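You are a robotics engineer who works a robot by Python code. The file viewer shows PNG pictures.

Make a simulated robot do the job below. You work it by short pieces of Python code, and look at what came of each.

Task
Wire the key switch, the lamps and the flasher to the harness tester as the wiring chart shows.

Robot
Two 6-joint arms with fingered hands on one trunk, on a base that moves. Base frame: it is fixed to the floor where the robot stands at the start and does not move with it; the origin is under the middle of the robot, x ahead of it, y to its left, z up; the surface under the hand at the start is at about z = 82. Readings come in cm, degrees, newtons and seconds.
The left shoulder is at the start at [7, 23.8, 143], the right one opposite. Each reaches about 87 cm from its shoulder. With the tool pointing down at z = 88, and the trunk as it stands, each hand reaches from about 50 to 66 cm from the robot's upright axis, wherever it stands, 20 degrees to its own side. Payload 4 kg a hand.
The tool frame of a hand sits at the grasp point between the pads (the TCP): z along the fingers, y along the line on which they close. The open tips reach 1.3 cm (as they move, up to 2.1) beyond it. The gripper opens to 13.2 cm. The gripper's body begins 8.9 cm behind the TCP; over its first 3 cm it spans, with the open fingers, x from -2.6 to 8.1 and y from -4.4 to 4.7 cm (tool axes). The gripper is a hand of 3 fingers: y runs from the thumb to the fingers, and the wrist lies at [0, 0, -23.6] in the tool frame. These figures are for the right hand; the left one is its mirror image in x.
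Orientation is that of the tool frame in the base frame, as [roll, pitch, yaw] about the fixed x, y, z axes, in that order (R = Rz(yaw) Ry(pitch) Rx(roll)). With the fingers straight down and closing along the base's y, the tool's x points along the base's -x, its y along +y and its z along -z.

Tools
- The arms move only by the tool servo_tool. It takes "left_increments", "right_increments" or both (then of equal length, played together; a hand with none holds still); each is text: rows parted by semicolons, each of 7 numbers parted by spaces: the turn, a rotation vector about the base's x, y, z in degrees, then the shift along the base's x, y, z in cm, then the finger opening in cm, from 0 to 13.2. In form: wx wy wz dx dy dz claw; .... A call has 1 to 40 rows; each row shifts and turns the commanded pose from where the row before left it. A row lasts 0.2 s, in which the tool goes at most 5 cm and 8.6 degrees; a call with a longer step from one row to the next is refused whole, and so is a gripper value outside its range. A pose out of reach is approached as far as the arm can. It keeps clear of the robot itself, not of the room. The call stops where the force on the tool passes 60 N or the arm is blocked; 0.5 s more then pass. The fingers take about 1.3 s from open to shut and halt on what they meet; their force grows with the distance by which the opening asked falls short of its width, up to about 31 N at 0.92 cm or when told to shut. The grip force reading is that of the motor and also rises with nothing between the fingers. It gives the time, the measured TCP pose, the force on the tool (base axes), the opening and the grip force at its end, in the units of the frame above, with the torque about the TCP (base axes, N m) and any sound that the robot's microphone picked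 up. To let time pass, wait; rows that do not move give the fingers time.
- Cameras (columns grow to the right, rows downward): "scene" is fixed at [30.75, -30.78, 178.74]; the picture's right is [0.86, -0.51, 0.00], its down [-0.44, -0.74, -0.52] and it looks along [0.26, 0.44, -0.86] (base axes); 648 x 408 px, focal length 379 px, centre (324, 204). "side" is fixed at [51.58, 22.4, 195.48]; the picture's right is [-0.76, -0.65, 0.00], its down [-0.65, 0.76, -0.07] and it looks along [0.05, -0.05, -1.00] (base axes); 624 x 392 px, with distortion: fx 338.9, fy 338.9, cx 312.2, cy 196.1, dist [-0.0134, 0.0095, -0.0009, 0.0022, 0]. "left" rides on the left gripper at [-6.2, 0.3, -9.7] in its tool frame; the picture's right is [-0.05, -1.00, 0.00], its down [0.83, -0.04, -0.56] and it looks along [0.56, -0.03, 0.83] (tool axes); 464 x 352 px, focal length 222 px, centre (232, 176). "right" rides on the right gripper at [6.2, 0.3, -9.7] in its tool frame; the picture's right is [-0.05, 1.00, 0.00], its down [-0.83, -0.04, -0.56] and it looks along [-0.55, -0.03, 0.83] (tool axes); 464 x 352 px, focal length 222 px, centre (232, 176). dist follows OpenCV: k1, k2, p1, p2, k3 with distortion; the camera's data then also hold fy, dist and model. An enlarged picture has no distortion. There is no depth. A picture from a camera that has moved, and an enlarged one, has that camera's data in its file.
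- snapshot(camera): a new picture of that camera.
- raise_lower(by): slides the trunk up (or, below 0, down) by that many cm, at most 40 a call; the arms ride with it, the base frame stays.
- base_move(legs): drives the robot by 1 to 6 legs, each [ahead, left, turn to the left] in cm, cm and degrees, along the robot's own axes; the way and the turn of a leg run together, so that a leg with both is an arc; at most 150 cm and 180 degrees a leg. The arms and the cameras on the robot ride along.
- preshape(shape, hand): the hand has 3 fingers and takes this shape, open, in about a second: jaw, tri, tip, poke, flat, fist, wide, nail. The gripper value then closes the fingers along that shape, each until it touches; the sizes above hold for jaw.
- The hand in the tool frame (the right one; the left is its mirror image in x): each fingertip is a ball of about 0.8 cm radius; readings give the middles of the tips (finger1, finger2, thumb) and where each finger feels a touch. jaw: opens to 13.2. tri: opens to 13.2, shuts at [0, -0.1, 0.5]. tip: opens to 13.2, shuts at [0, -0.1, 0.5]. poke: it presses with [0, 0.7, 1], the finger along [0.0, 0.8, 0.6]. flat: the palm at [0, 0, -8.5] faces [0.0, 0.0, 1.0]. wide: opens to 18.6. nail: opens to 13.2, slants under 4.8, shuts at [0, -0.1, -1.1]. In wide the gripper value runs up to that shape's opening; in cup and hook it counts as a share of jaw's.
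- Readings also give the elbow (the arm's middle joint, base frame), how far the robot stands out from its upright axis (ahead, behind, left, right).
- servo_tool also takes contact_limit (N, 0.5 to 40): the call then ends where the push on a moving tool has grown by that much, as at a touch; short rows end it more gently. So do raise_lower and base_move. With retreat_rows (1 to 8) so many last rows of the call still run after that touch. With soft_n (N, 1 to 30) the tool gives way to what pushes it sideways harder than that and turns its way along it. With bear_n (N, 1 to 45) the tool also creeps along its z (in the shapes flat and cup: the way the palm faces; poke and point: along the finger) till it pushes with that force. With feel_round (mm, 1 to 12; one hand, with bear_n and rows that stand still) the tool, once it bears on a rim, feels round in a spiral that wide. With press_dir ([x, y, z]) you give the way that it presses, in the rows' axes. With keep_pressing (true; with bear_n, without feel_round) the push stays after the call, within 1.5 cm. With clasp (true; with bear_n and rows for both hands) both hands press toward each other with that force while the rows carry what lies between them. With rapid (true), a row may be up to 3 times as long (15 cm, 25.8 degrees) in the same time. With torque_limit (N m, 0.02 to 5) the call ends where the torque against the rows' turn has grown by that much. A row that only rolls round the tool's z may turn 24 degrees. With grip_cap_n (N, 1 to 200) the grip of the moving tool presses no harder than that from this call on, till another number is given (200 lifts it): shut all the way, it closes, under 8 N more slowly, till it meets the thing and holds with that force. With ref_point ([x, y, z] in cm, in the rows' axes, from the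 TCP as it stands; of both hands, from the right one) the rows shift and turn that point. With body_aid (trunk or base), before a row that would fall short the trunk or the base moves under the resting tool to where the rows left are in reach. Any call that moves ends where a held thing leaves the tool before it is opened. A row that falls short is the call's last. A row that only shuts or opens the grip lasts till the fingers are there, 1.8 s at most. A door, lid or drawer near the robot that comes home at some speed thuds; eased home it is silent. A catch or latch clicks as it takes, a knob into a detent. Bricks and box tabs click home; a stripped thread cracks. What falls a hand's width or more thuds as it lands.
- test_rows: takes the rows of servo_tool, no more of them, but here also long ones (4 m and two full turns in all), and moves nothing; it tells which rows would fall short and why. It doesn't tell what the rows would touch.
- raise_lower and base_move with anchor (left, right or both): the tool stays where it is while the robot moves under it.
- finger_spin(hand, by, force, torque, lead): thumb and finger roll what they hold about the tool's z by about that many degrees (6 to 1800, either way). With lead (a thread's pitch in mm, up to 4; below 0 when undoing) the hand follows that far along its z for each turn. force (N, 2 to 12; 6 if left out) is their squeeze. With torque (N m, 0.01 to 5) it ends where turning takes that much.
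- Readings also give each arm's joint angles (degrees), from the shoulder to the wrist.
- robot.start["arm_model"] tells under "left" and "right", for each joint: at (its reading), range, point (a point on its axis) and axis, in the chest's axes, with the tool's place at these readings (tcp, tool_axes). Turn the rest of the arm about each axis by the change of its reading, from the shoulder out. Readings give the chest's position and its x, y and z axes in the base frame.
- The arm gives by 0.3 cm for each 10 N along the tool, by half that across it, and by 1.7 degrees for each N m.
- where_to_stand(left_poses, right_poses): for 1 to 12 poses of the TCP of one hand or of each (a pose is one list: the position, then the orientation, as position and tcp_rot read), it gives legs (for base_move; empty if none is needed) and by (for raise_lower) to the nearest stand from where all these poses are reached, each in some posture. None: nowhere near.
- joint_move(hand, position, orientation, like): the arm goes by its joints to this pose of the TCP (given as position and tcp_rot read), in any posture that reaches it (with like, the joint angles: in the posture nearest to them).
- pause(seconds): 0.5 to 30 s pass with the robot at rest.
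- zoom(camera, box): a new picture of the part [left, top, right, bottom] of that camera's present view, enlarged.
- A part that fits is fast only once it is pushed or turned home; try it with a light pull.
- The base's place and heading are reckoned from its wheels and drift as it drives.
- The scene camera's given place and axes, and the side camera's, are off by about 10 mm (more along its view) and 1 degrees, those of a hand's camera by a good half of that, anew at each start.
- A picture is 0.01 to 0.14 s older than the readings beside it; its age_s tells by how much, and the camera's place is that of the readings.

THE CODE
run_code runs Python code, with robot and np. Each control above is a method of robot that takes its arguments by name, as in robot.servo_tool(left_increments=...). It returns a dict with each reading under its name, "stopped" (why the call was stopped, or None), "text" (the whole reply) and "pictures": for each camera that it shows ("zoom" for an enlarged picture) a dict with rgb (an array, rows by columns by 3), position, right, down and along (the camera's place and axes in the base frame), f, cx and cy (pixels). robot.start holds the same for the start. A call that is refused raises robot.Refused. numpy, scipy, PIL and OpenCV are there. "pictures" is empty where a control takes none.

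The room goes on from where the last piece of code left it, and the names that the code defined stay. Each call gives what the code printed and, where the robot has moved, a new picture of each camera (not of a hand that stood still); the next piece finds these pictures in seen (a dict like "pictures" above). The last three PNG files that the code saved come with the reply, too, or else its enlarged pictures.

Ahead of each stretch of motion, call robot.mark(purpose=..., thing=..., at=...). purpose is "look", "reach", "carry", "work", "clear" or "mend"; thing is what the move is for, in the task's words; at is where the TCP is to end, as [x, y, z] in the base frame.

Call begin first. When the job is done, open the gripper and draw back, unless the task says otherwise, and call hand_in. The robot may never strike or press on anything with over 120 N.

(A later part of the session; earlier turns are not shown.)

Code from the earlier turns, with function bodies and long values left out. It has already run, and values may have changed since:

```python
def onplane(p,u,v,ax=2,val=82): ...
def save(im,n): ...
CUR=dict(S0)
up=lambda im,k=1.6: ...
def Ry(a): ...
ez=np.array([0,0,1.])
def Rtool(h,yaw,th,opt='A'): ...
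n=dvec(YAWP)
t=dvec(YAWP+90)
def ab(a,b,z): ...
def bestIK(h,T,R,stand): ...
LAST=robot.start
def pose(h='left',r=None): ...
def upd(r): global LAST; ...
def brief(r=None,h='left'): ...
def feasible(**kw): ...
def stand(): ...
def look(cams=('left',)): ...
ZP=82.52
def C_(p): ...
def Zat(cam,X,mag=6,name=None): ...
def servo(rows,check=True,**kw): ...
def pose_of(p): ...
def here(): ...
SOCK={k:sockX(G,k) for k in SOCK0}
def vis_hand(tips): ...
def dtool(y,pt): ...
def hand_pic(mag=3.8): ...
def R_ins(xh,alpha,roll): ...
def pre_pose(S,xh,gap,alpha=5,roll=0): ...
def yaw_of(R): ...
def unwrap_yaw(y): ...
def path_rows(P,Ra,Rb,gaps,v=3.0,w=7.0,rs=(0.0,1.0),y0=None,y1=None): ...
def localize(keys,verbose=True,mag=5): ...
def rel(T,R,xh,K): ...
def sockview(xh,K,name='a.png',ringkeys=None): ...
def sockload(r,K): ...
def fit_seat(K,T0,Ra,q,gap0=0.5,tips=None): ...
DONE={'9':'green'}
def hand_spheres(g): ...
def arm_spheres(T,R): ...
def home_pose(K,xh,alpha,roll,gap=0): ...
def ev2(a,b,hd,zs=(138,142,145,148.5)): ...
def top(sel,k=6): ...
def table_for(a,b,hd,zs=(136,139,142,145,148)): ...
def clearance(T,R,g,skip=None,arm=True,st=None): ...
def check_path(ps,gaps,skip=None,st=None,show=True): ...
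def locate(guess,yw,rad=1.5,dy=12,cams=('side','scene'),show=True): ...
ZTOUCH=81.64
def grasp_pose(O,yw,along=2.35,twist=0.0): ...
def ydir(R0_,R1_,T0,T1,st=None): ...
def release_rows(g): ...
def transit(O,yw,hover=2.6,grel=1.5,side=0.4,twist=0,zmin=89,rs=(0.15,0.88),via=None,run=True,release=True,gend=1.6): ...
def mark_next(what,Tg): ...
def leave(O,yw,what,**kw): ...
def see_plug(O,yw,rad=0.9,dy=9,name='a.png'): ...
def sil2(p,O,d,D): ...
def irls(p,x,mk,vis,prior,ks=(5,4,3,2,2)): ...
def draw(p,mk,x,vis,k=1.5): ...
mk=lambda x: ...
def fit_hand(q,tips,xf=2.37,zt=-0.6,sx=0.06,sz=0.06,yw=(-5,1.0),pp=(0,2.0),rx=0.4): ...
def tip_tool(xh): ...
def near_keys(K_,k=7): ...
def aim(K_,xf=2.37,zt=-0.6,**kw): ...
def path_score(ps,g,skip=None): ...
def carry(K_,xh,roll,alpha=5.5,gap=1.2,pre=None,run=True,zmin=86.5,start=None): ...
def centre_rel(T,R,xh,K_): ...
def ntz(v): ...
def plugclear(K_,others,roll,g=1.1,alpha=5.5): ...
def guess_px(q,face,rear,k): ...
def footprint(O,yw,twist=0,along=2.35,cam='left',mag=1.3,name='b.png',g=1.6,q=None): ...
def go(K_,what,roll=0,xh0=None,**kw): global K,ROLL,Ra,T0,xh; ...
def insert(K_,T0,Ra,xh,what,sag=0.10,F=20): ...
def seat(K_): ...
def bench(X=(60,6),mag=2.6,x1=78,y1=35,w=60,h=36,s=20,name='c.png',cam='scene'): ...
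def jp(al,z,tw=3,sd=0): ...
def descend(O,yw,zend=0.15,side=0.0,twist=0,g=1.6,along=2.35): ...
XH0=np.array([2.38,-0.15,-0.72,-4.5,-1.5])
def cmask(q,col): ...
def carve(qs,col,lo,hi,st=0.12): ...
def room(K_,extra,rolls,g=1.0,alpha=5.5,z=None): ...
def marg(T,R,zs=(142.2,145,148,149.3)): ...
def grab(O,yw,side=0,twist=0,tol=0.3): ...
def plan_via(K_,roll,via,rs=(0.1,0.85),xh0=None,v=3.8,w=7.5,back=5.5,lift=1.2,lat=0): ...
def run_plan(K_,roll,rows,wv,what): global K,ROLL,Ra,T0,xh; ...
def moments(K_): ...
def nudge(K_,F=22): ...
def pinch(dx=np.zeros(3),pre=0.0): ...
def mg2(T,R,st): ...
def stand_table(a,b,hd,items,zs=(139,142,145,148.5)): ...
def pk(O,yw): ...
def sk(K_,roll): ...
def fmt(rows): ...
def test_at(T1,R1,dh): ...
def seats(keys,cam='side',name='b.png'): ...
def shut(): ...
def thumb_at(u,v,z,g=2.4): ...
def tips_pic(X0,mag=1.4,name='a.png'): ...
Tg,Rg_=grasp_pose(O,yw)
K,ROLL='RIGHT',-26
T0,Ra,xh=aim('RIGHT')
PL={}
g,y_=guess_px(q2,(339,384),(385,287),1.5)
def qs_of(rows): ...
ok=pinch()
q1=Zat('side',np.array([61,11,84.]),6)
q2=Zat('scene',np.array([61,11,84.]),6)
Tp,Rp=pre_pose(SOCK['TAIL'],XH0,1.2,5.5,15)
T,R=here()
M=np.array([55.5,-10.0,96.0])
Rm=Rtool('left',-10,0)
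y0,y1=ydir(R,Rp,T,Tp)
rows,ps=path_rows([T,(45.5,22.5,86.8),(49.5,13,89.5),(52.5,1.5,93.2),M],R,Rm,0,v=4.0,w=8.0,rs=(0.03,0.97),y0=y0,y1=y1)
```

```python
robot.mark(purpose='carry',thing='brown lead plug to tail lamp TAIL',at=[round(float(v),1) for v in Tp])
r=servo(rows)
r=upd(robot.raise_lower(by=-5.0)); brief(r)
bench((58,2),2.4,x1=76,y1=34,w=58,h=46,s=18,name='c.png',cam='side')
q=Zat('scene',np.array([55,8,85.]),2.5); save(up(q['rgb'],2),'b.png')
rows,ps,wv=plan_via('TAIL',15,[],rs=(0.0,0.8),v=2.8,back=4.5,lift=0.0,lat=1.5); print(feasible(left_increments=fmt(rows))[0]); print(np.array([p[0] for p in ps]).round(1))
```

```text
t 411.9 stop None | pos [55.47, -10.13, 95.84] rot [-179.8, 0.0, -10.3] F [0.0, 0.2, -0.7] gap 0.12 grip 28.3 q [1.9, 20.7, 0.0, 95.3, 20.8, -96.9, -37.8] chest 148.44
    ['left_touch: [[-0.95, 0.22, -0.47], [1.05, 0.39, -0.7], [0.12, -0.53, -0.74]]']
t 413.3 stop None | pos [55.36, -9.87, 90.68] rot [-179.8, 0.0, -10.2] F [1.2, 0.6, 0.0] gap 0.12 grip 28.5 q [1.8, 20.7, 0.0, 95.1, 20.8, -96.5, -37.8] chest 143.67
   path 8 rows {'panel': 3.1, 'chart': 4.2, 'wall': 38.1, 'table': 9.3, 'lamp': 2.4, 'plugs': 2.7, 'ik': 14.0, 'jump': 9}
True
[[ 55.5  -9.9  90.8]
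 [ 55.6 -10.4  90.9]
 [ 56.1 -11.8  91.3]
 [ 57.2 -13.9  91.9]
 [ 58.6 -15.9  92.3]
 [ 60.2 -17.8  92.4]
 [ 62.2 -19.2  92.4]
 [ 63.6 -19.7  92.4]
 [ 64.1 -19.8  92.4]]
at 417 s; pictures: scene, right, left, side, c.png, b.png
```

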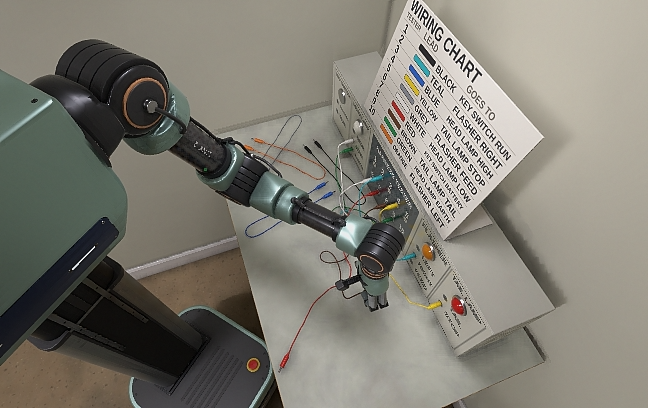

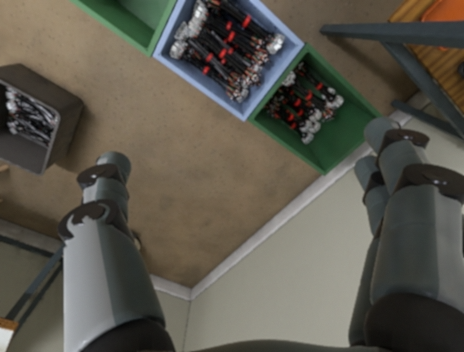

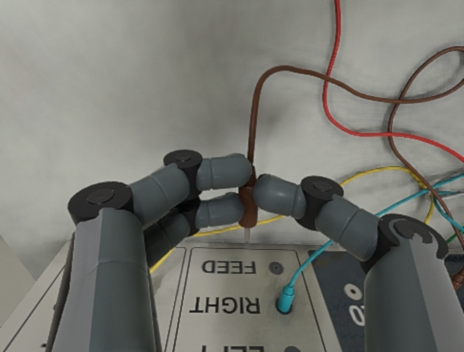

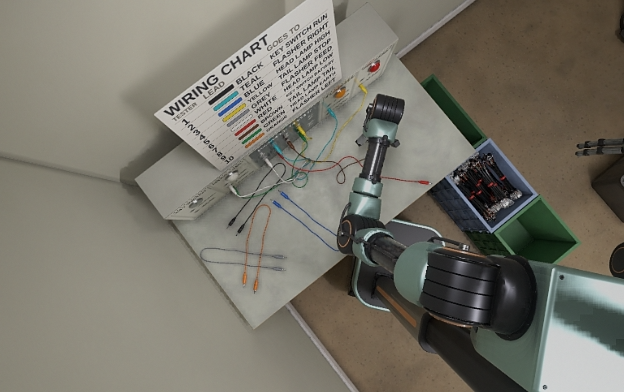

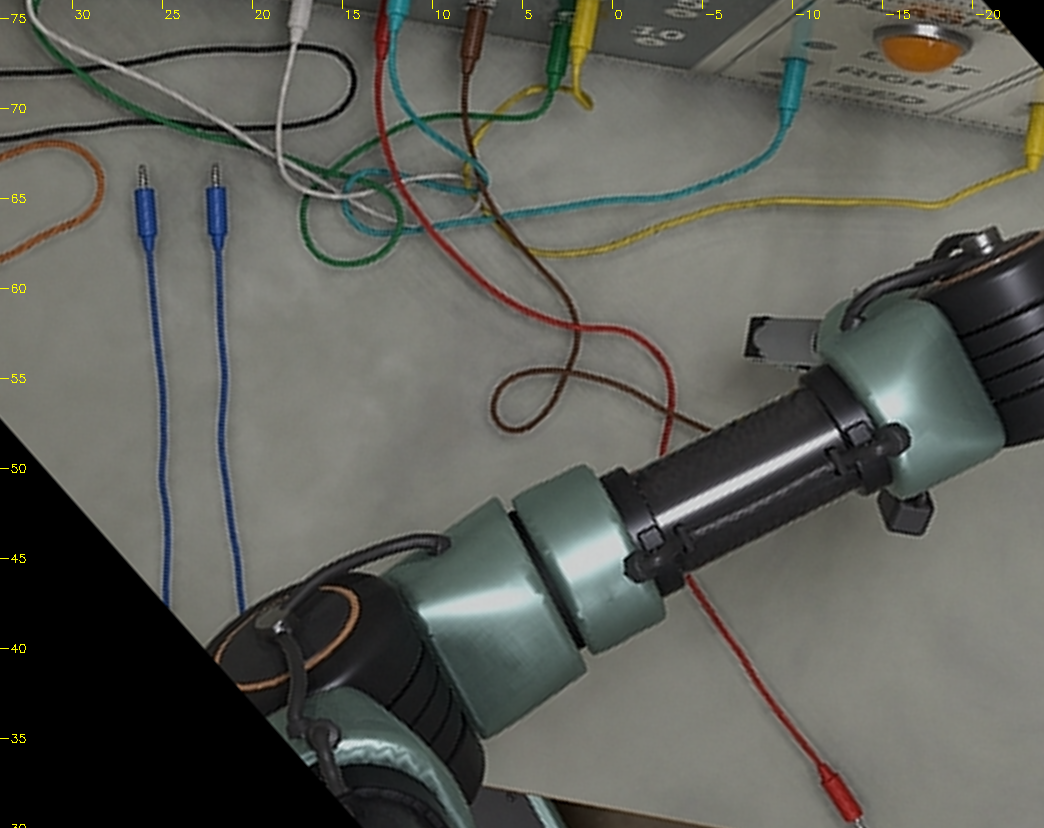

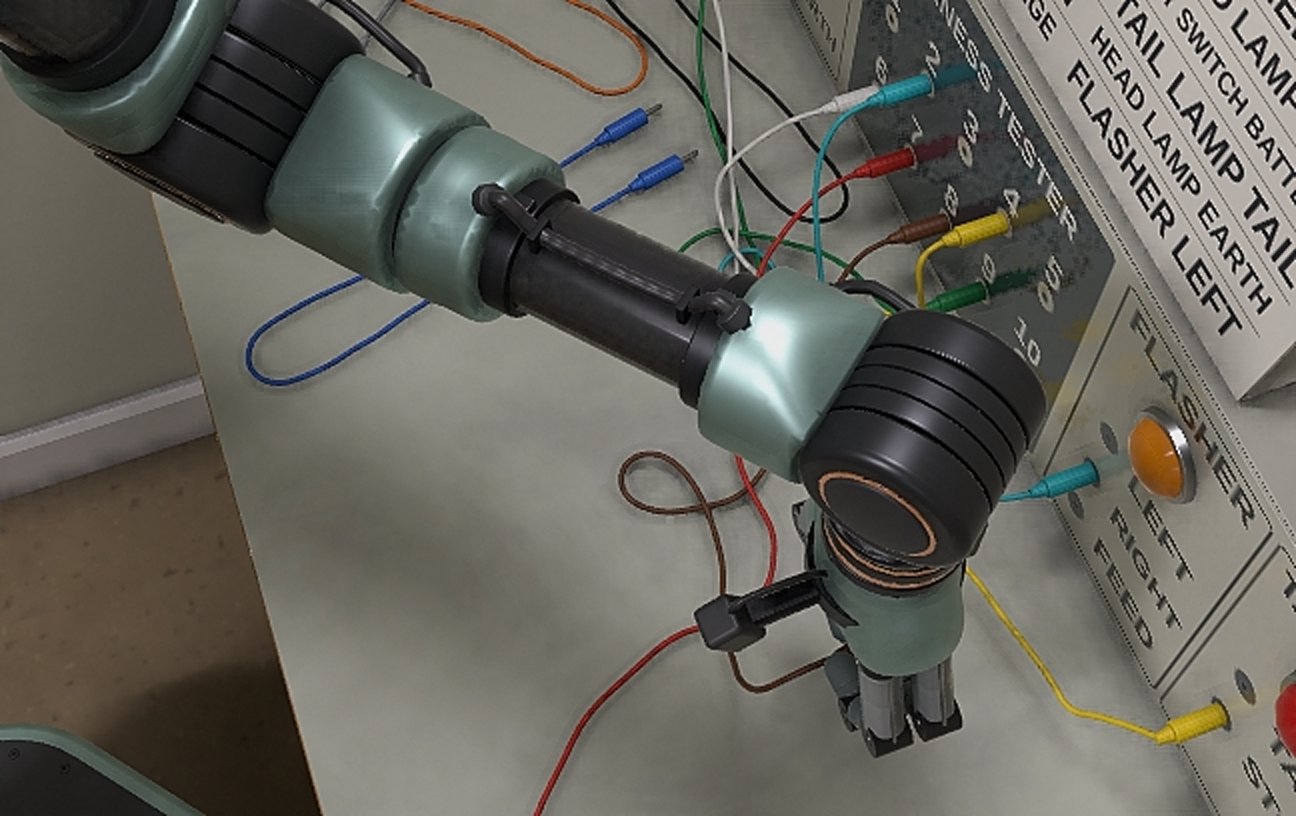

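```python
run_plan('TAIL',15,rows,wv,'brown lead plug to tail lamp TAIL')
```

```text
t 419.1 stop None | pos [64.19, -19.89, 92.17] rot [-164.5, -4.1, -16.0] F [0.1, -0.3, 0.5] gap 0.11 grip 28.3 q [34.6, 9.2, 0.0, 52.9, -7.0, -94.3, -50.7] chest 143.59
    ['left_touch: [[-0.96, 0.17, -0.56], [0.99, 0.39, -0.67], [0.11, -0.55, -0.73]]']
rings ['TAIL', 'LEFT', 'FEED', '10'] corr [-0.13  0.02 -0.11 -0.11 -0.19 -0.05] res 0.6
   in hand [ 2.38 -0.13 -0.7  -4.01 -1.85] (20, {0: -0.6, 1: -0.5, 2: 0.7, 3: -0.2, 4: 0.6, 6: 0.0, 7: 0.6}) tip rel [-1.   -0.27 -0.28]
at 419 s; pictures: scene, left, side, a.png
```

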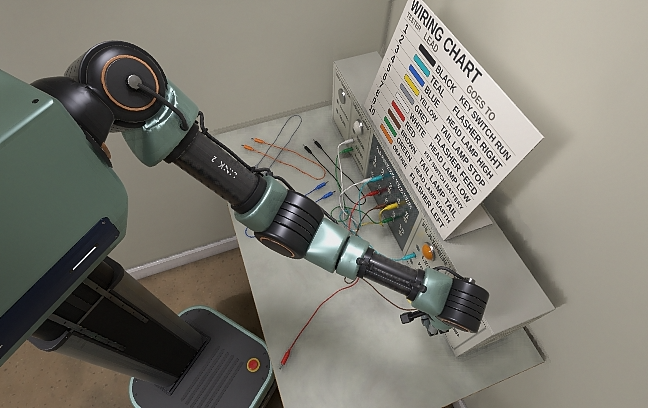

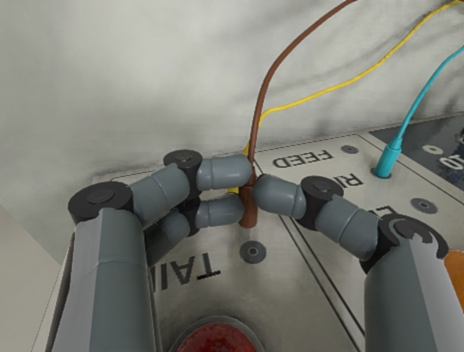

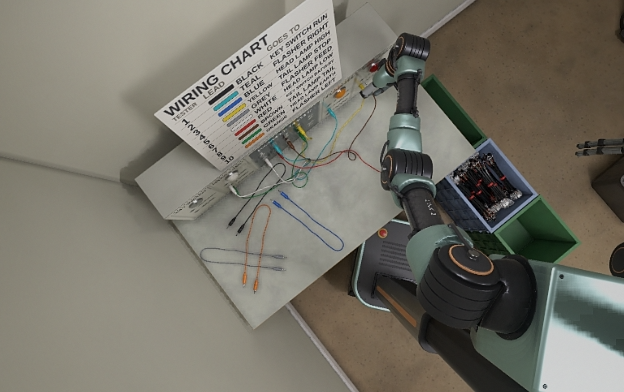

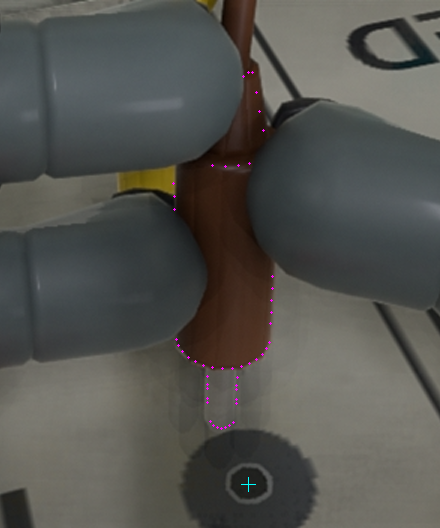

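```python
ok=insert(K,T0,Ra,xh,'brown lead plug into tail lamp TAIL',sag=0.33,F=22); print(ok)
```

```text
tip [-1.   -0.27 -0.28] centre [-4.76 -0.11 -0.73] lateral after entry [ 0.   -0.15  0.79]
t 420.6 stop stopped in row 3 (left hand): the force on the tool changed by as much as was asked; the commanded pose now lies on the row's line, as far along as the tool got | pos [65.31, -19.66, 92.65] rot [-164.5, -4.1, -16.0] F [-1.0, 0.9, -1.2] gap 0.08 grip 28.2 q [36.0, 10.3, 0.0, 51.1, -6.3, -93.7, -51.4] chest 143.59
    ['left_touch: [[-0.78, 0.18, -0.48], [0.96, 0.38, -0.72], [0.06, -0.51, -0.63]]', "stopped in row 3 (left hand): the force on the tool changed by as much as was asked; the commanded pose now lies on the row's line, as far along as the tool got"]
   load n,t,z [-1.1  0.7 -1.2]  moment at socket n,t,z [ 0.03 -0.03 -0.01]
   depth 0.06 moved t,z 0.43 0.48
   NOT IN THE HOLE
False
at 421 s; pictures: scene, left, side
```

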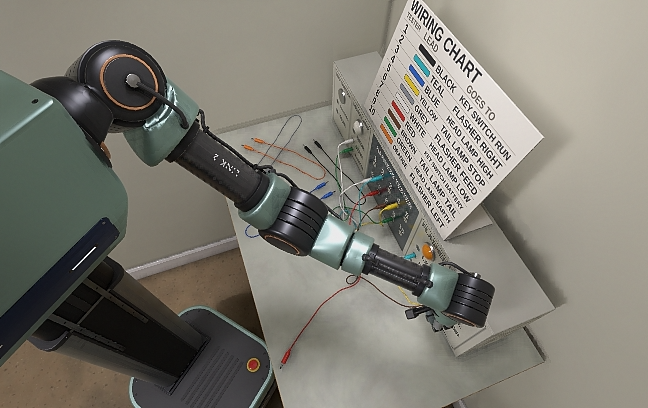

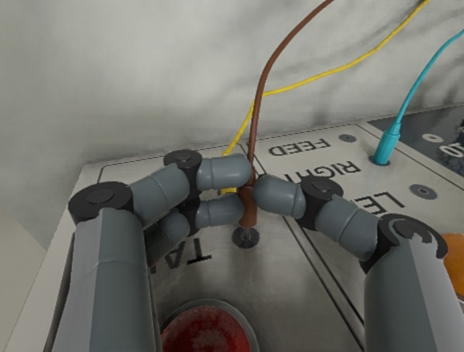

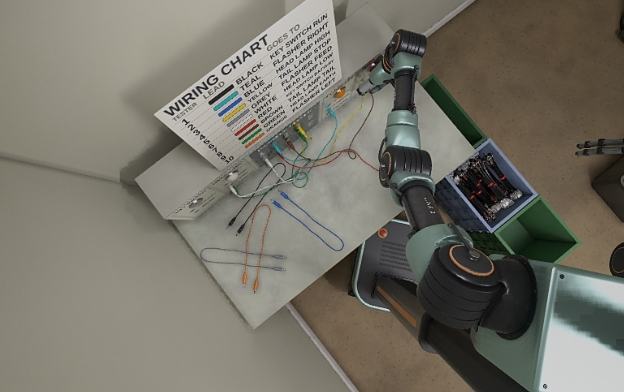

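```python
old=(T0.copy(),Ra.copy(),xh.copy())
T0,Ra,xh=aim('TAIL')
T,R=pose_of(CUR['left']); q=Zat('left',SOCK['TAIL'],6); save(up(q['rgb'],1.6),'b.png')
```

```text
rings ['TAIL', 'LEFT', 'FEED', '10'] corr [-0.11  0.05 -0.11 -0.06 -0.1  -0.07] res 0.6
   in hand [ 2.38 -0.08 -0.71 -4.77 -2.06] (22, {0: -0.3, 1: -0.1, 2: 0.4, 3: 0.0, 4: 0.1, 6: 0.4, 7: -1.0}) tip rel [0.13 0.04 0.12]
at 421 s; pictures: a.png, b.png
```

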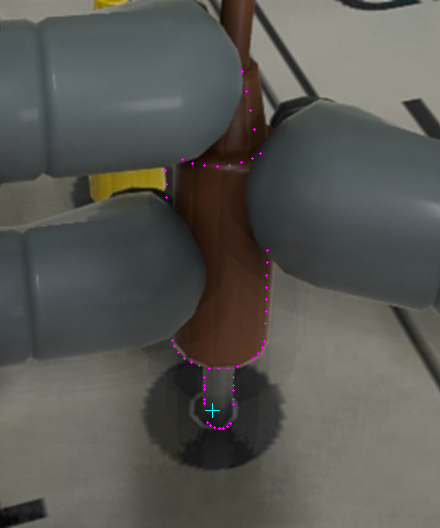

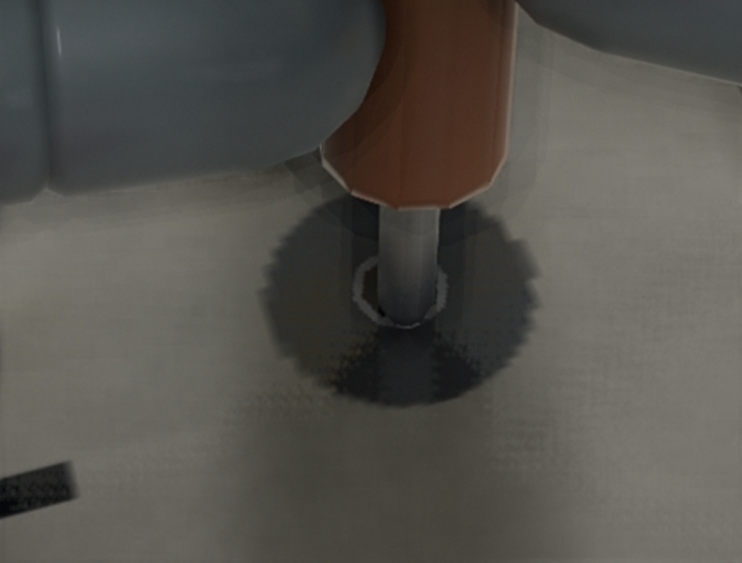

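```python
def push_on(K_,T0,Ra,xh,sag=0.33,F=22):
    r0=rel(T0,Ra,xh,K_); c0=centre_rel(T0,Ra,xh,K_); P0=pose()[0]
    d1=np.array([0.12,-r0[1],-r0[2]]); lat=np.array([0,-c0[1]-d1[1],-c0[2]-d1[2]+sag])
    r=servo([[0,0,0,*ntz(d1),0],[0,0,0,*ntz([0.3,0,0]+0.2*lat),0]],contact_limit=6); sockload(r,K_); d=pose()[0]-P0; dep=r0[0]+d@n; print('   depth',round(dep,2),lat)
    if dep<0.25: return False
    r=servo([[0,0,0,*ntz(lat*f),0] for f in (0.3,0.3,0.2,0,0,0,0)],bear_n=F,press_dir=n.tolist()); sockload(r,K_); d=pose()[0]-P0; print('   depth',round(r0[0]+d@n,2),'moved t,z',(d@t).round(2),d[2].round(2))
    return 'snap' in r['text']
ok=push_on('TAIL',T0,Ra,xh); print(ok)
```

```text
t 421.5 stop None | pos [65.46, -19.79, 92.44] rot [-164.5, -4.0, -15.9] F [-1.3, 1.6, -2.4] gap 0.05 grip 28.2 q [36.7, 10.3, 0.0, 49.8, -6.2, -93.2, -51.4] chest 143.58
    ['left_touch: [[-0.92, 0.23, -0.48], [0.91, 0.35, -0.67], [0.19, -0.51, -0.63]]']
   load n,t,z [-1.6  1.3 -2.4]  moment at socket n,t,z [-0.02 -0.03 -0.02]
   depth 0.3 [ 0.   -0.11  0.81]
t 423.1 stop None | pos [66.69, -20.26, 93.14] rot [-164.5, -3.4, -15.9] F [-18.8, 5.5, -3.5] gap 0.0 grip 27.9 q [41.0, 11.1, 0.0, 42.7, -5.9, -91.0, -52.4] chest 143.57
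    ['left_touch: [[-0.89, 0.28, -0.54], [1.05, 0.38, -0.38], [0.36, -0.48, -0.45]]', 'heard: snap']
   load n,t,z [-19.5   2.1  -3.5]  moment at socket n,t,z [ 0.02 -0.03  0.15]
   depth 1.59 moved t,z -0.34 0.49
True
at 423 s; pictures: scene, left, side
```

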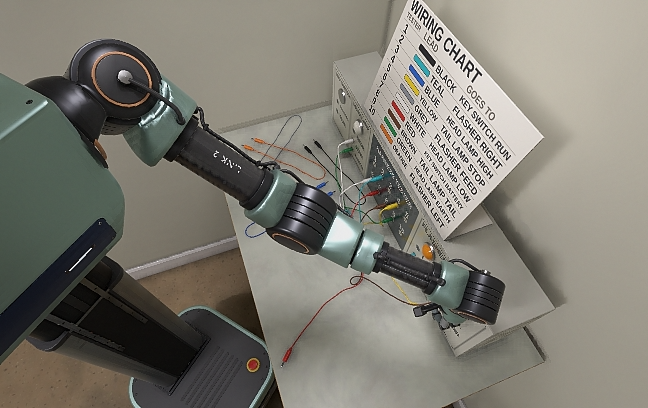

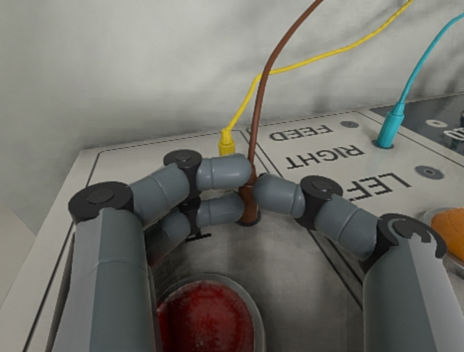

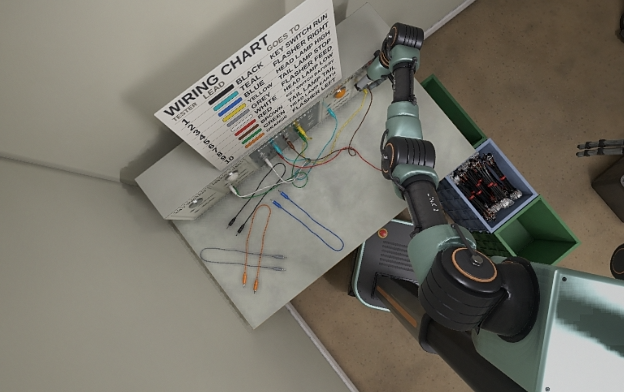

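```python
DONE['TAIL']='brown'
look(('scene','side'))
q1=Zat('side',np.array([58,0,84.]),6); save(up(q1['rgb'],1.8),'a.png'); q2=Zat('scene',np.array([55,-3,84.]),6); save(up(q2['rgb'],1.8),'b.png')
q=Zat('scene',np.array([33,-12,82.5]),6); save(up(q['rgb'],1.5),'c.png')
```

```text
at 423 s; pictures: a.png, b.png, c.png
```

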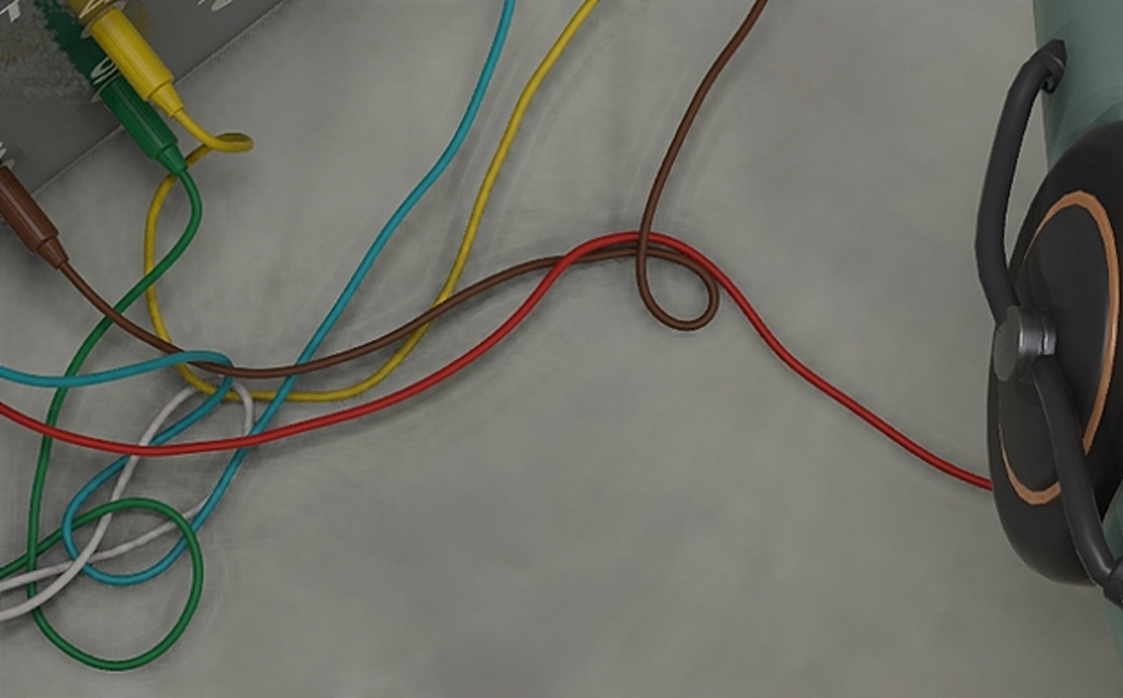

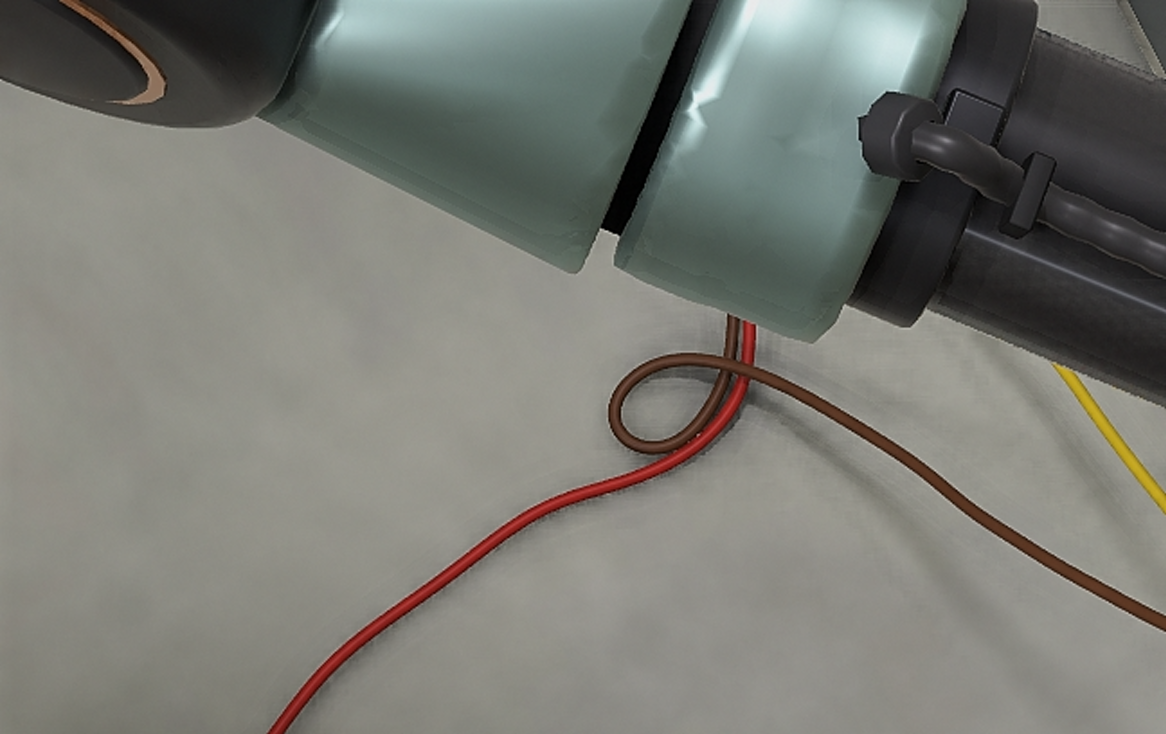

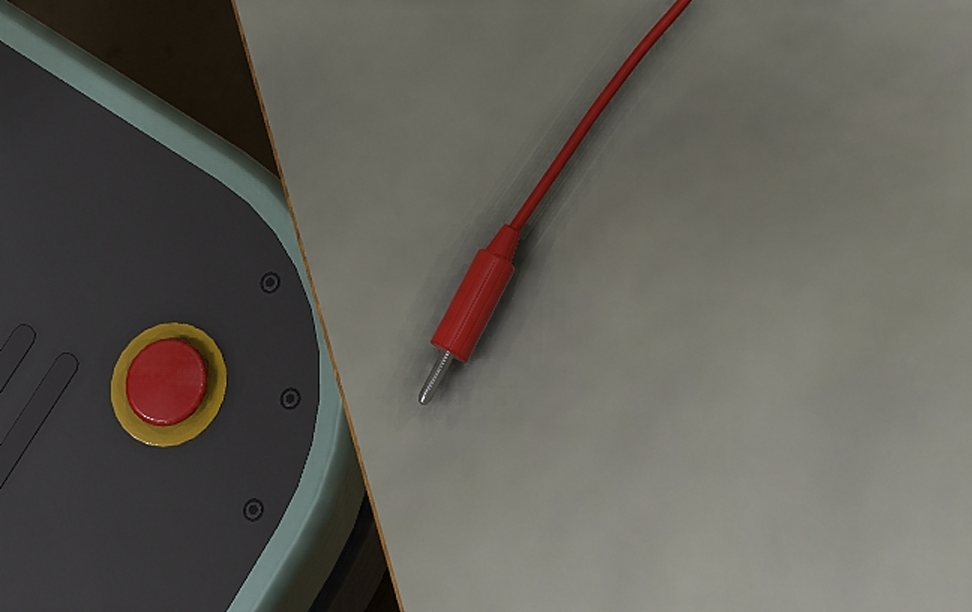

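```python
T,R=here()
P=[T,T-1.6*n+0.25*ez,T-5*n+1.0*ez+1.0*t,np.array([55,-15,93.0]),np.array([51.5,-9.5,92.0])]
rows,ps=path_rows(P,R,Rtool('left',20,0),1.6,v=3.6,w=7.8,rs=(0.2,1.0),y0=yaw_of(R),y1=20)
wv=check_path(ps,[1.6]*len(rows),skip='TAIL'); rows=release_rows(1.4)+rows
print(feasible(left_increments=fmt(rows))[0])
st=stand(); tgt=ab(1.7,18,0)[:2]; dh=-42-st[3]; d=tgt-np.array([3.55,9.76]); ang=np.radians(st[3]+dh/2); k=np.radians(dh/2)/np.sin(np.radians(dh/2))
leg=[float(k*(d[0]*np.cos(ang)+d[1]*np.sin(ang))),float(k*(-d[0]*np.sin(ang)+d[1]*np.cos(ang))),float(dh)]; print(tgt,leg)
robot.mark(purpose='clear',thing='brown lead plug',at=[51.5,-9.5,92.0])
r=servo(rows)
```

```text
path 9 rows {'panel': 1.0, 'chart': 1.7, 'wall': 36.8, 'table': 10.4, 'lamp': 0.8, 'plugs': 3.2, 'ik': 10.1, 'jump': 13}
True
[ 4.88 17.41] [-5.152401832506434, 5.852413505449422, 18.5]
t 426.0 stop None | pos [51.28, -9.28, 92.37] rot [-180.0, -1.2, 19.9] F [-0.3, 0.1, 0.0] gap 1.61 grip 0.1 q [-2.9, 16.4, 0.0, 104.8, 15.6, -101.1, -5.5] chest 143.53
at 426 s; pictures: scene, left, side
```

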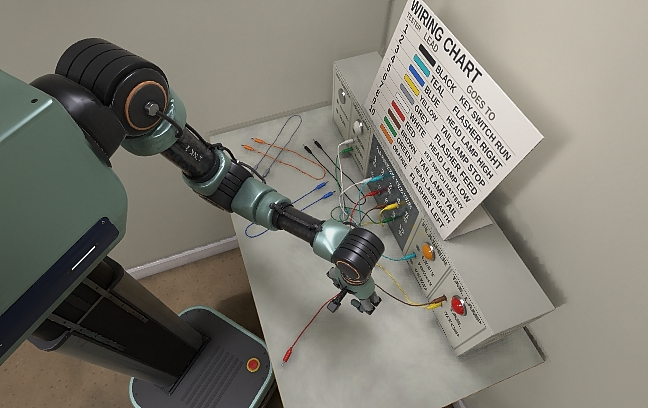

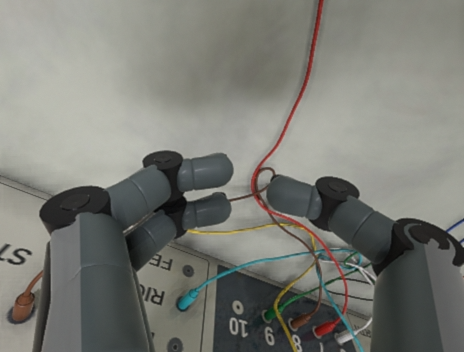

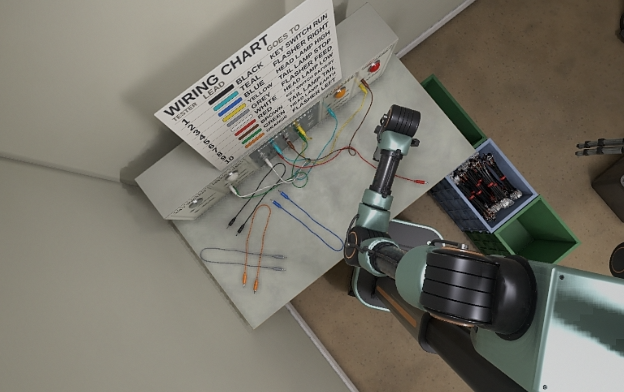

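```python
PL['red']=locate(np.array([31.5,-12.6,ZP]),213,rad=1.5,dy=8,show=False)
T1,R1=grasp_pose(*PL['red'],twist=-10)
for dh in (0,-5,-10,-15): test_at(T1,R1,dh)
```

```text
locate side [ 31.68 -12.48  82.49] 213.0 6.9 0.24
   locate scene [ 31.67 -12.47  82.49] 212.6 6.7 0.19
0 [-14 -15   0  96 -14 -81 172] 26 left hand would fall short: row 21, 22, 23, 24 (row 21: the arm would meet the robot's body; short by 0.7 cm and 7.0 degrees; no c
-5 [-17 -10   0  99 -10 -82 177] 27 left hand would fall short: row 25 (row 25: the arm would meet the robot's body; short by 1.0 cm and 8.0 degrees; no clear posture
-10 [ -20   -5    0  102   -5  -82 -178] 27 left hand would fall short: row 25 (row 25: joint 6 at its end (1 is at the shoulder); short by 0.9 cm and 9.0 degrees; no clear p
-15 [ -23    0    0  104    0  -81 -172] 28 left hand would fall short: row 25, 26 (row 25: joint 6 at its end (1 is at the shoulder); short by 0.8 cm and 8.0 degrees; anothe
at 426 s; pictures: scene, side, 1302_zoom.png, 1303_zoom.png
```

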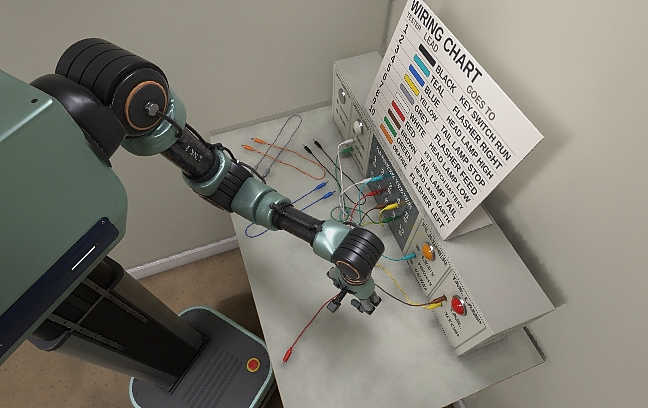

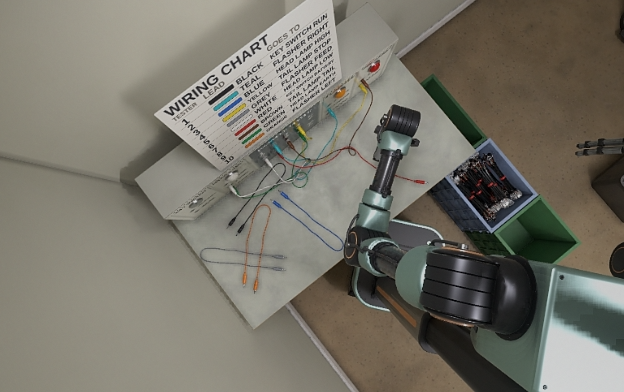

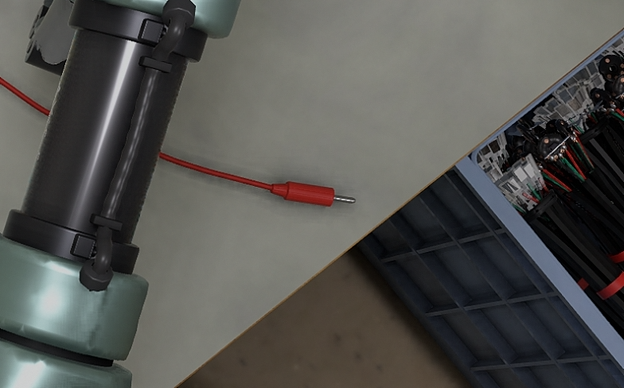

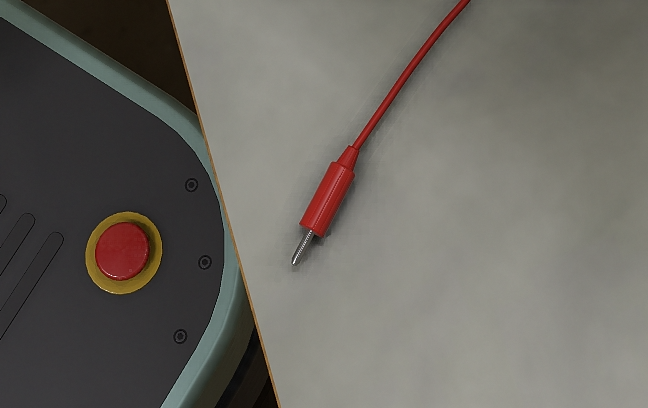

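```python
stL=[*ab(1.7,18,0)[:2],143.5,-42]
for x,y in ((44,0),(46,6),(50,3),(50,8),(46,12),(52,-2),(48,16)):
    o=[]
    for h in (-130,-110,-90):
        s=bestIK('left',np.array([x,y,84.]),Rtool('left',h,0),stL); o.append(None if s is None else s[0].round(0).astype(int).tolist())
    print((x,y),o)
for x,y in ((37.5,-8.7),(40.5,-6.7),(43,-5),(49,13),(50,18)):
    s=bestIK('left',np.array([x,y,84.]),Rtool('left',65,0),stand()); print('now',(x,y),None if s is None else s[0].round(0).astype(int).tolist())
bench((46,2),2.6,x1=64,y1=28,w=48,h=36,s=22,name='c.png',cam='scene')
```

```text
(44, 0) [[0, -16, 0, 86, -16, -86, -177], [0, -16, 0, 86, -16, -86, -157], [0, -16, 0, 86, -16, -86, -137]]
(46, 6) [[-5, -8, 0, 93, -8, -88, -178], [-5, -8, 0, 93, -8, -88, -158], [-5, -8, 0, 93, -8, -88, -138]]
(50, 3) [[4, -6, 0, 83, -6, -87, -177], [4, -6, 0, 83, -6, -87, -157], [4, -6, 0, 83, -6, -87, -137]]
(50, 8) [[-2, -1, 0, 91, -1, -88, -178], [-2, -1, 0, 91, -1, -88, -158], [-2, -1, 0, 91, -1, -88, -138]]
(46, 12) [[-12, 0, 0, 100, 0, -88, -178], [-12, 0, 0, 100, 0, -88, -158], [-12, 0, 0, 100, 0, -88, -138]]
(52, -2) [[13, -8, 0, 71, -8, -85, -175], [13, -8, 0, 71, -8, -85, -155], [13, -8, 0, 71, -8, -85, -135]]
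(48, 16) [[-15, 8, 0, 102, 8, -87, -176], [-15, 8, 0, 102, 8, -87, -156], [-15, 8, 0, 102, 8, -87, -136]]
now (37.5, -8.7) [-15, -7, 0, 102, -7, -87, 34]
now (40.5, -6.7) [-16, 0, 0, 103, 0, -87, 36]
now (43, -5) [-16, 7, 0, 103, 6, -87, 37]
now (49, 13) [-43, 45, 0, 109, 36, -61, 50]
now (50, 18) [-53, 55, 0, 108, 41, -49, 55]
at 426 s; pictures: c.png
```

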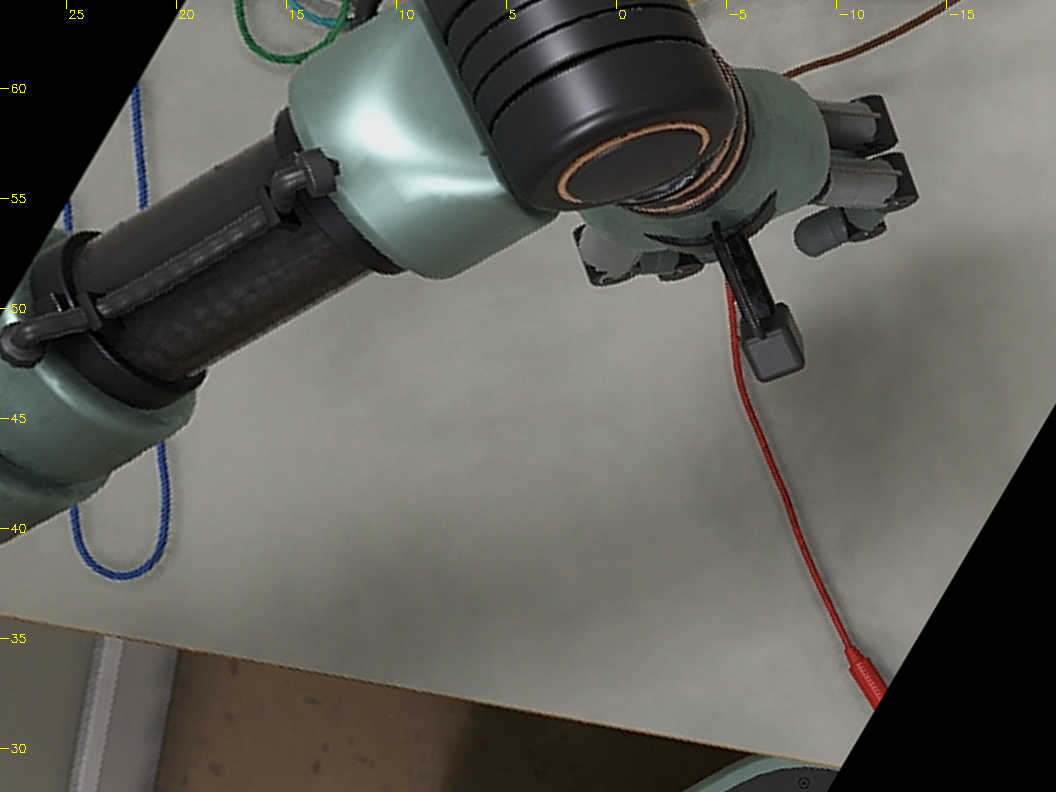

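```python
look(('scene','side'))
qs=[Zat('side',np.array([40,-8,82.2]),6),Zat('scene',np.array([40,-8,82.2]),6)]
g=carve(qs[1:],'red',(36,-12,82.1),(47,-3,82.2),0.08)
for x in (38,39,40,41,42,43,44): print(x,g[abs(g[:,0]-x)<0.1].mean(0).round(2))
Gc=g[abs(g[:,0]-41)<0.1].mean(0); Gc[2]=ZTOUCH
T,R=here(); Rg_=Rtool('left',22,0)
P=[T,np.array([47,-8.7,88.5]),Gc+[1.0,-0.1,3.0],Gc+[0,0,0.9],Gc+[0,0,0.15]]
rows,ps=path_rows(P,R,Rg_,1.6,v=3.2,w=7.8); check_path(ps,[1.6]*len(rows)); print(feasible(left_increments=fmt(rows))[0],np.array(rows)[:,3:6].round(1))
```

```text
Traceback (most recent call last):
  File "code215", line 3, in <module>
    g=carve(qs[1:],'red',(36,-12,82.1),(47,-3,82.2),0.08)
  File "code125", line 9, in carve
    m=cv2.dilate(cmask(q,col).astype(np.uint8),np.ones((2,2),np.uint8)); uv=np.round(proj(C_(q),g)).astype(int)
                 ~~~~~^^^^^^^
  File "code125", line 4, in cmask
    lo,hi={'green':(58,82),'teal':(86,98),'yellow':(20,32),'blue':(104,118),'orange':(8,16)}[col]
          ~~~~~~~~~~~~~~~~~~~~~~~~~~~~~~~~~~~~~~~~~~~~~~~~~~~~~~~~~~~~~~~~~~~~~~~~~~~~~~~~~~^^^^^
KeyError: 'red'
at 426 s; pictures: 1314_zoom.png, 1315_zoom.png
```

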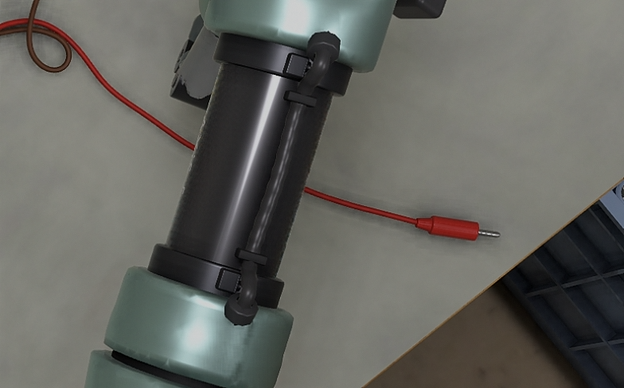

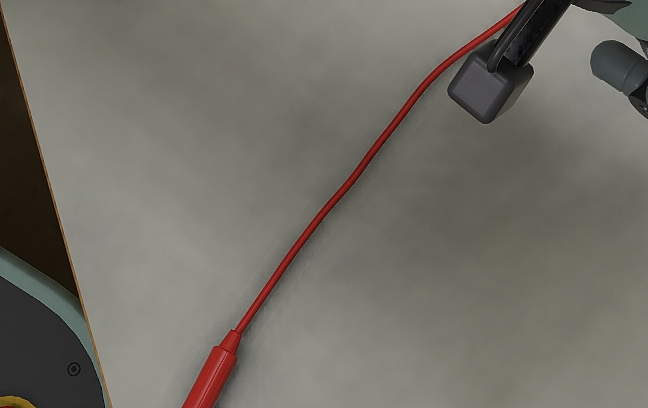

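```python
c=C_(qs[1]); pts=np.array([onplane(c,u,v,2,82.13) for u,v in ((290,256),(320,217),(350,183),(380,143),(410,104))]); print(pts.round(2))
Gc=np.array([41.0,np.interp(41.0,pts[:,0],pts[:,1]),ZTOUCH])
T,R=here(); Rg_=Rtool('left',22,0)
P=[T,np.array([47,-8.7,88.5]),Gc+[1.0,-0.1,3.0],Gc+[0,0,0.9],Gc+[0,0,0.2]]
rows,ps=path_rows(P,R,Rg_,1.6,v=3.0,w=7.8); check_path(ps,[1.6]*len(rows)); print(Gc,feasible(left_increments=fmt(rows))[0],np.array(rows)[:,3:6].round(1))
```

```text
[[37.83 -9.07 82.13]
 [39.61 -8.34 82.13]
 [41.34 -7.78 82.13]
 [43.21 -6.99 82.13]
 [45.09 -6.22 82.13]]
   path 8 rows {'panel': 14.9, 'chart': 16.9, 'wall': 36.8, 'table': 0.2, 'lamp': 14.1, 'plugs': 11.8, 'ik': 14.7, 'jump': 4}
[41.   -7.89 81.64] True [[-0.4  0.1 -0.4]
 [-1.2  0.2 -1.1]
 [-2.   0.3 -1.8]
 [-2.1  0.3 -1.6]
 [-2.2  0.3 -1.5]
 [-1.8  0.2 -2. ]
 [-0.5  0.1 -1.6]
 [ 0.   0.  -0.6]]
at 426 s; pictures: scene, side
```

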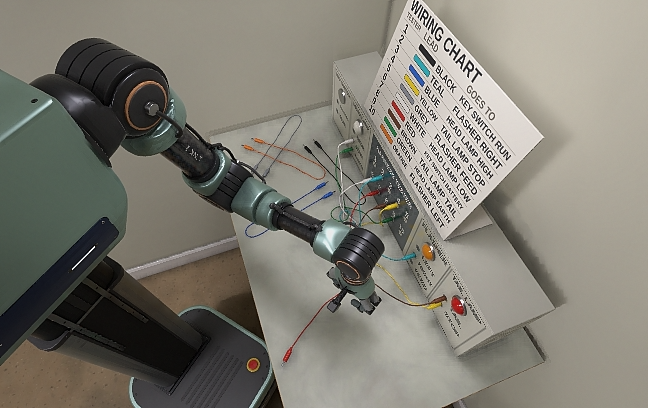

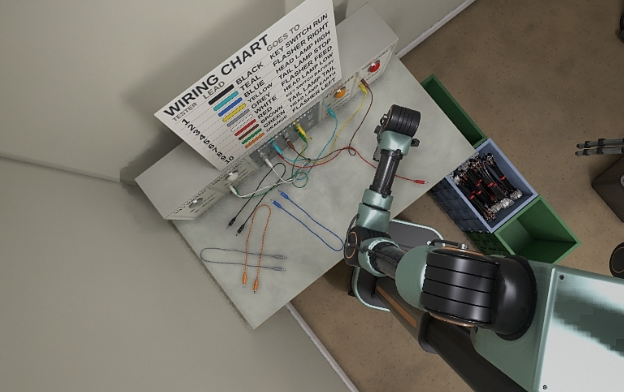

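```python
robot.mark(purpose='reach',thing='red lead cord',at=[41.0,-7.9,81.7])
r=servo(rows)
pre=float(np.clip(LAST['left_position'][2]-81.75,0,0.35))
r=servo([[0,0,0,0,0,-pre,1.6]]+[[0,0,0,0,0,0,1.6]]*2,bear_n=2)
tips_pic([41,-7.9,82.2],1.1)
```

```text
t 428.1 stop None | pos [41.16, -8.17, 81.83] rot [179.6, -0.1, 21.7] F [-1.1, 0.2, 0.2] gap 1.61 grip 0.0 q [-12.8, -0.1, 0.0, 97.1, -0.2, -83.8, -7.7] chest 143.51
t 429.2 stop None | pos [41.2, -8.06, 81.68] rot [179.6, -0.1, 21.7] F [0.1, 1.1, 4.6] gap 1.64 grip 0.0 q [-12.7, -0.1, 0.0, 96.5, -0.2, -83.5, -7.7] chest 143.52
    ['left_touch: [[-1.17, 1.59, -0.23], [1.1, 1.7, -0.32], [0.04, -1.65, -0.3]]']
[41.42 -8.07 81.7 ] [[-1.17, 1.59, -1.19], [1.24, 1.57, -1.17], [-0.1, -1.69, -1.24]]
at 429 s; pictures: scene, left, side, a.png
```

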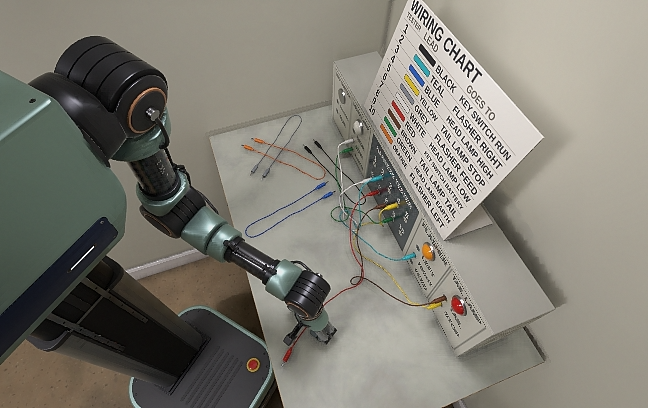

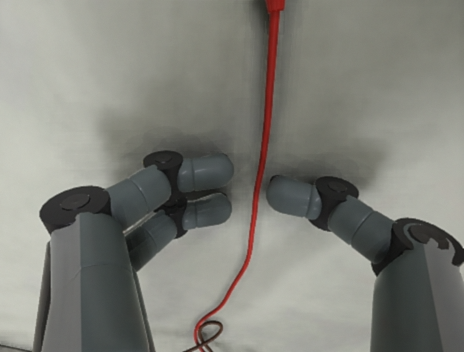

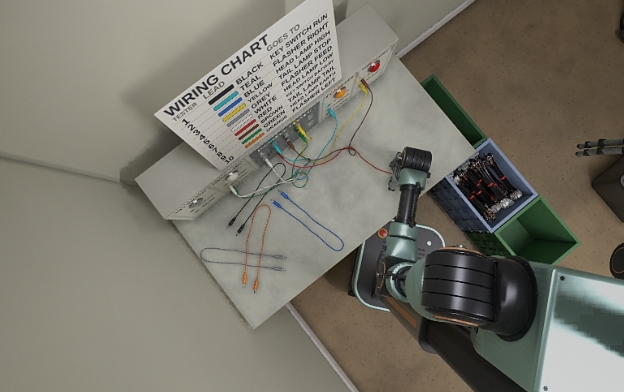

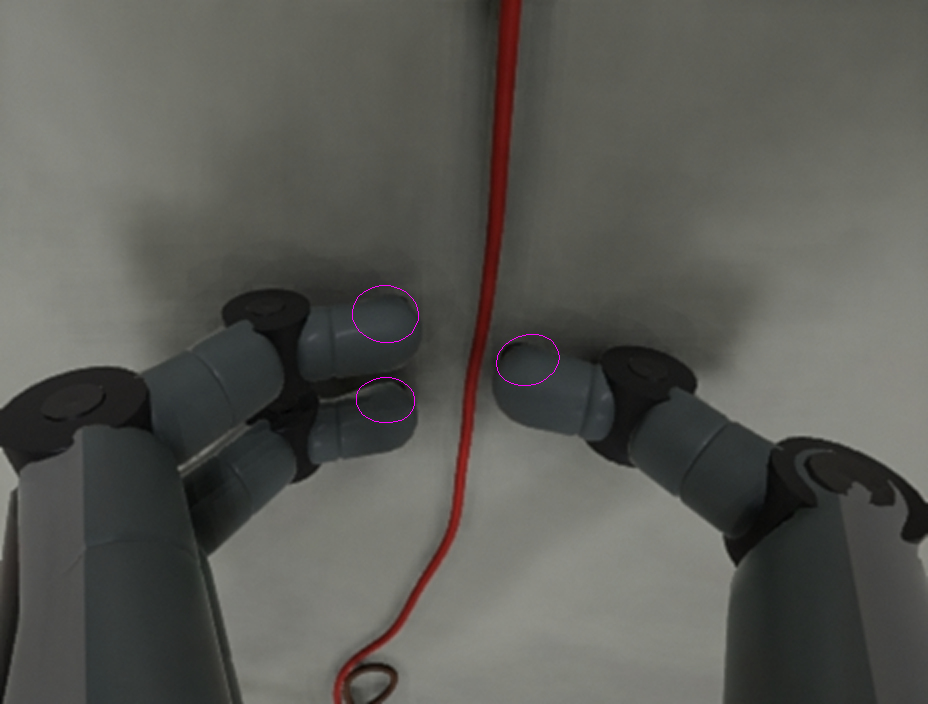

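```python
robot.mark(purpose='work',thing='red lead: draw its plug in from the front edge',at=[49.5,15,81.8])
T,R=here(); z=T[2]
P=[T,(44.0,-4.0,z),(46.3,1.0,z),(47.5,5.0,z)]
rows,ps=path_rows(P,R,Rtool('left',12,0),0.15,v=2.4,w=7)
for r_ in rows: r_[5]=0
r=servo([[0,0,0,0,0,0.12,0.15],[0,0,0,0,0,0,0.15]]+rows,bear_n=1.5,grip_cap_n=12)
bench((46,2),2.6,x1=64,y1=28,w=48,h=36,s=22,name='c.png',cam='scene')
```

```text
t 431.8 stop None | pos [47.34, 4.93, 81.78] rot [-179.9, 0.3, 12.2] F [-0.5, -1.4, 2.4] gap 0.0 grip 11.6 q [-27.8, 25.1, 0.0, 103.4, 23.1, -74.6, -11.4] chest 143.61
    ['left_touch: [[-1.11, 0.19, -0.49], -, -]']
at 432 s; pictures: scene, left, side, c.png
```

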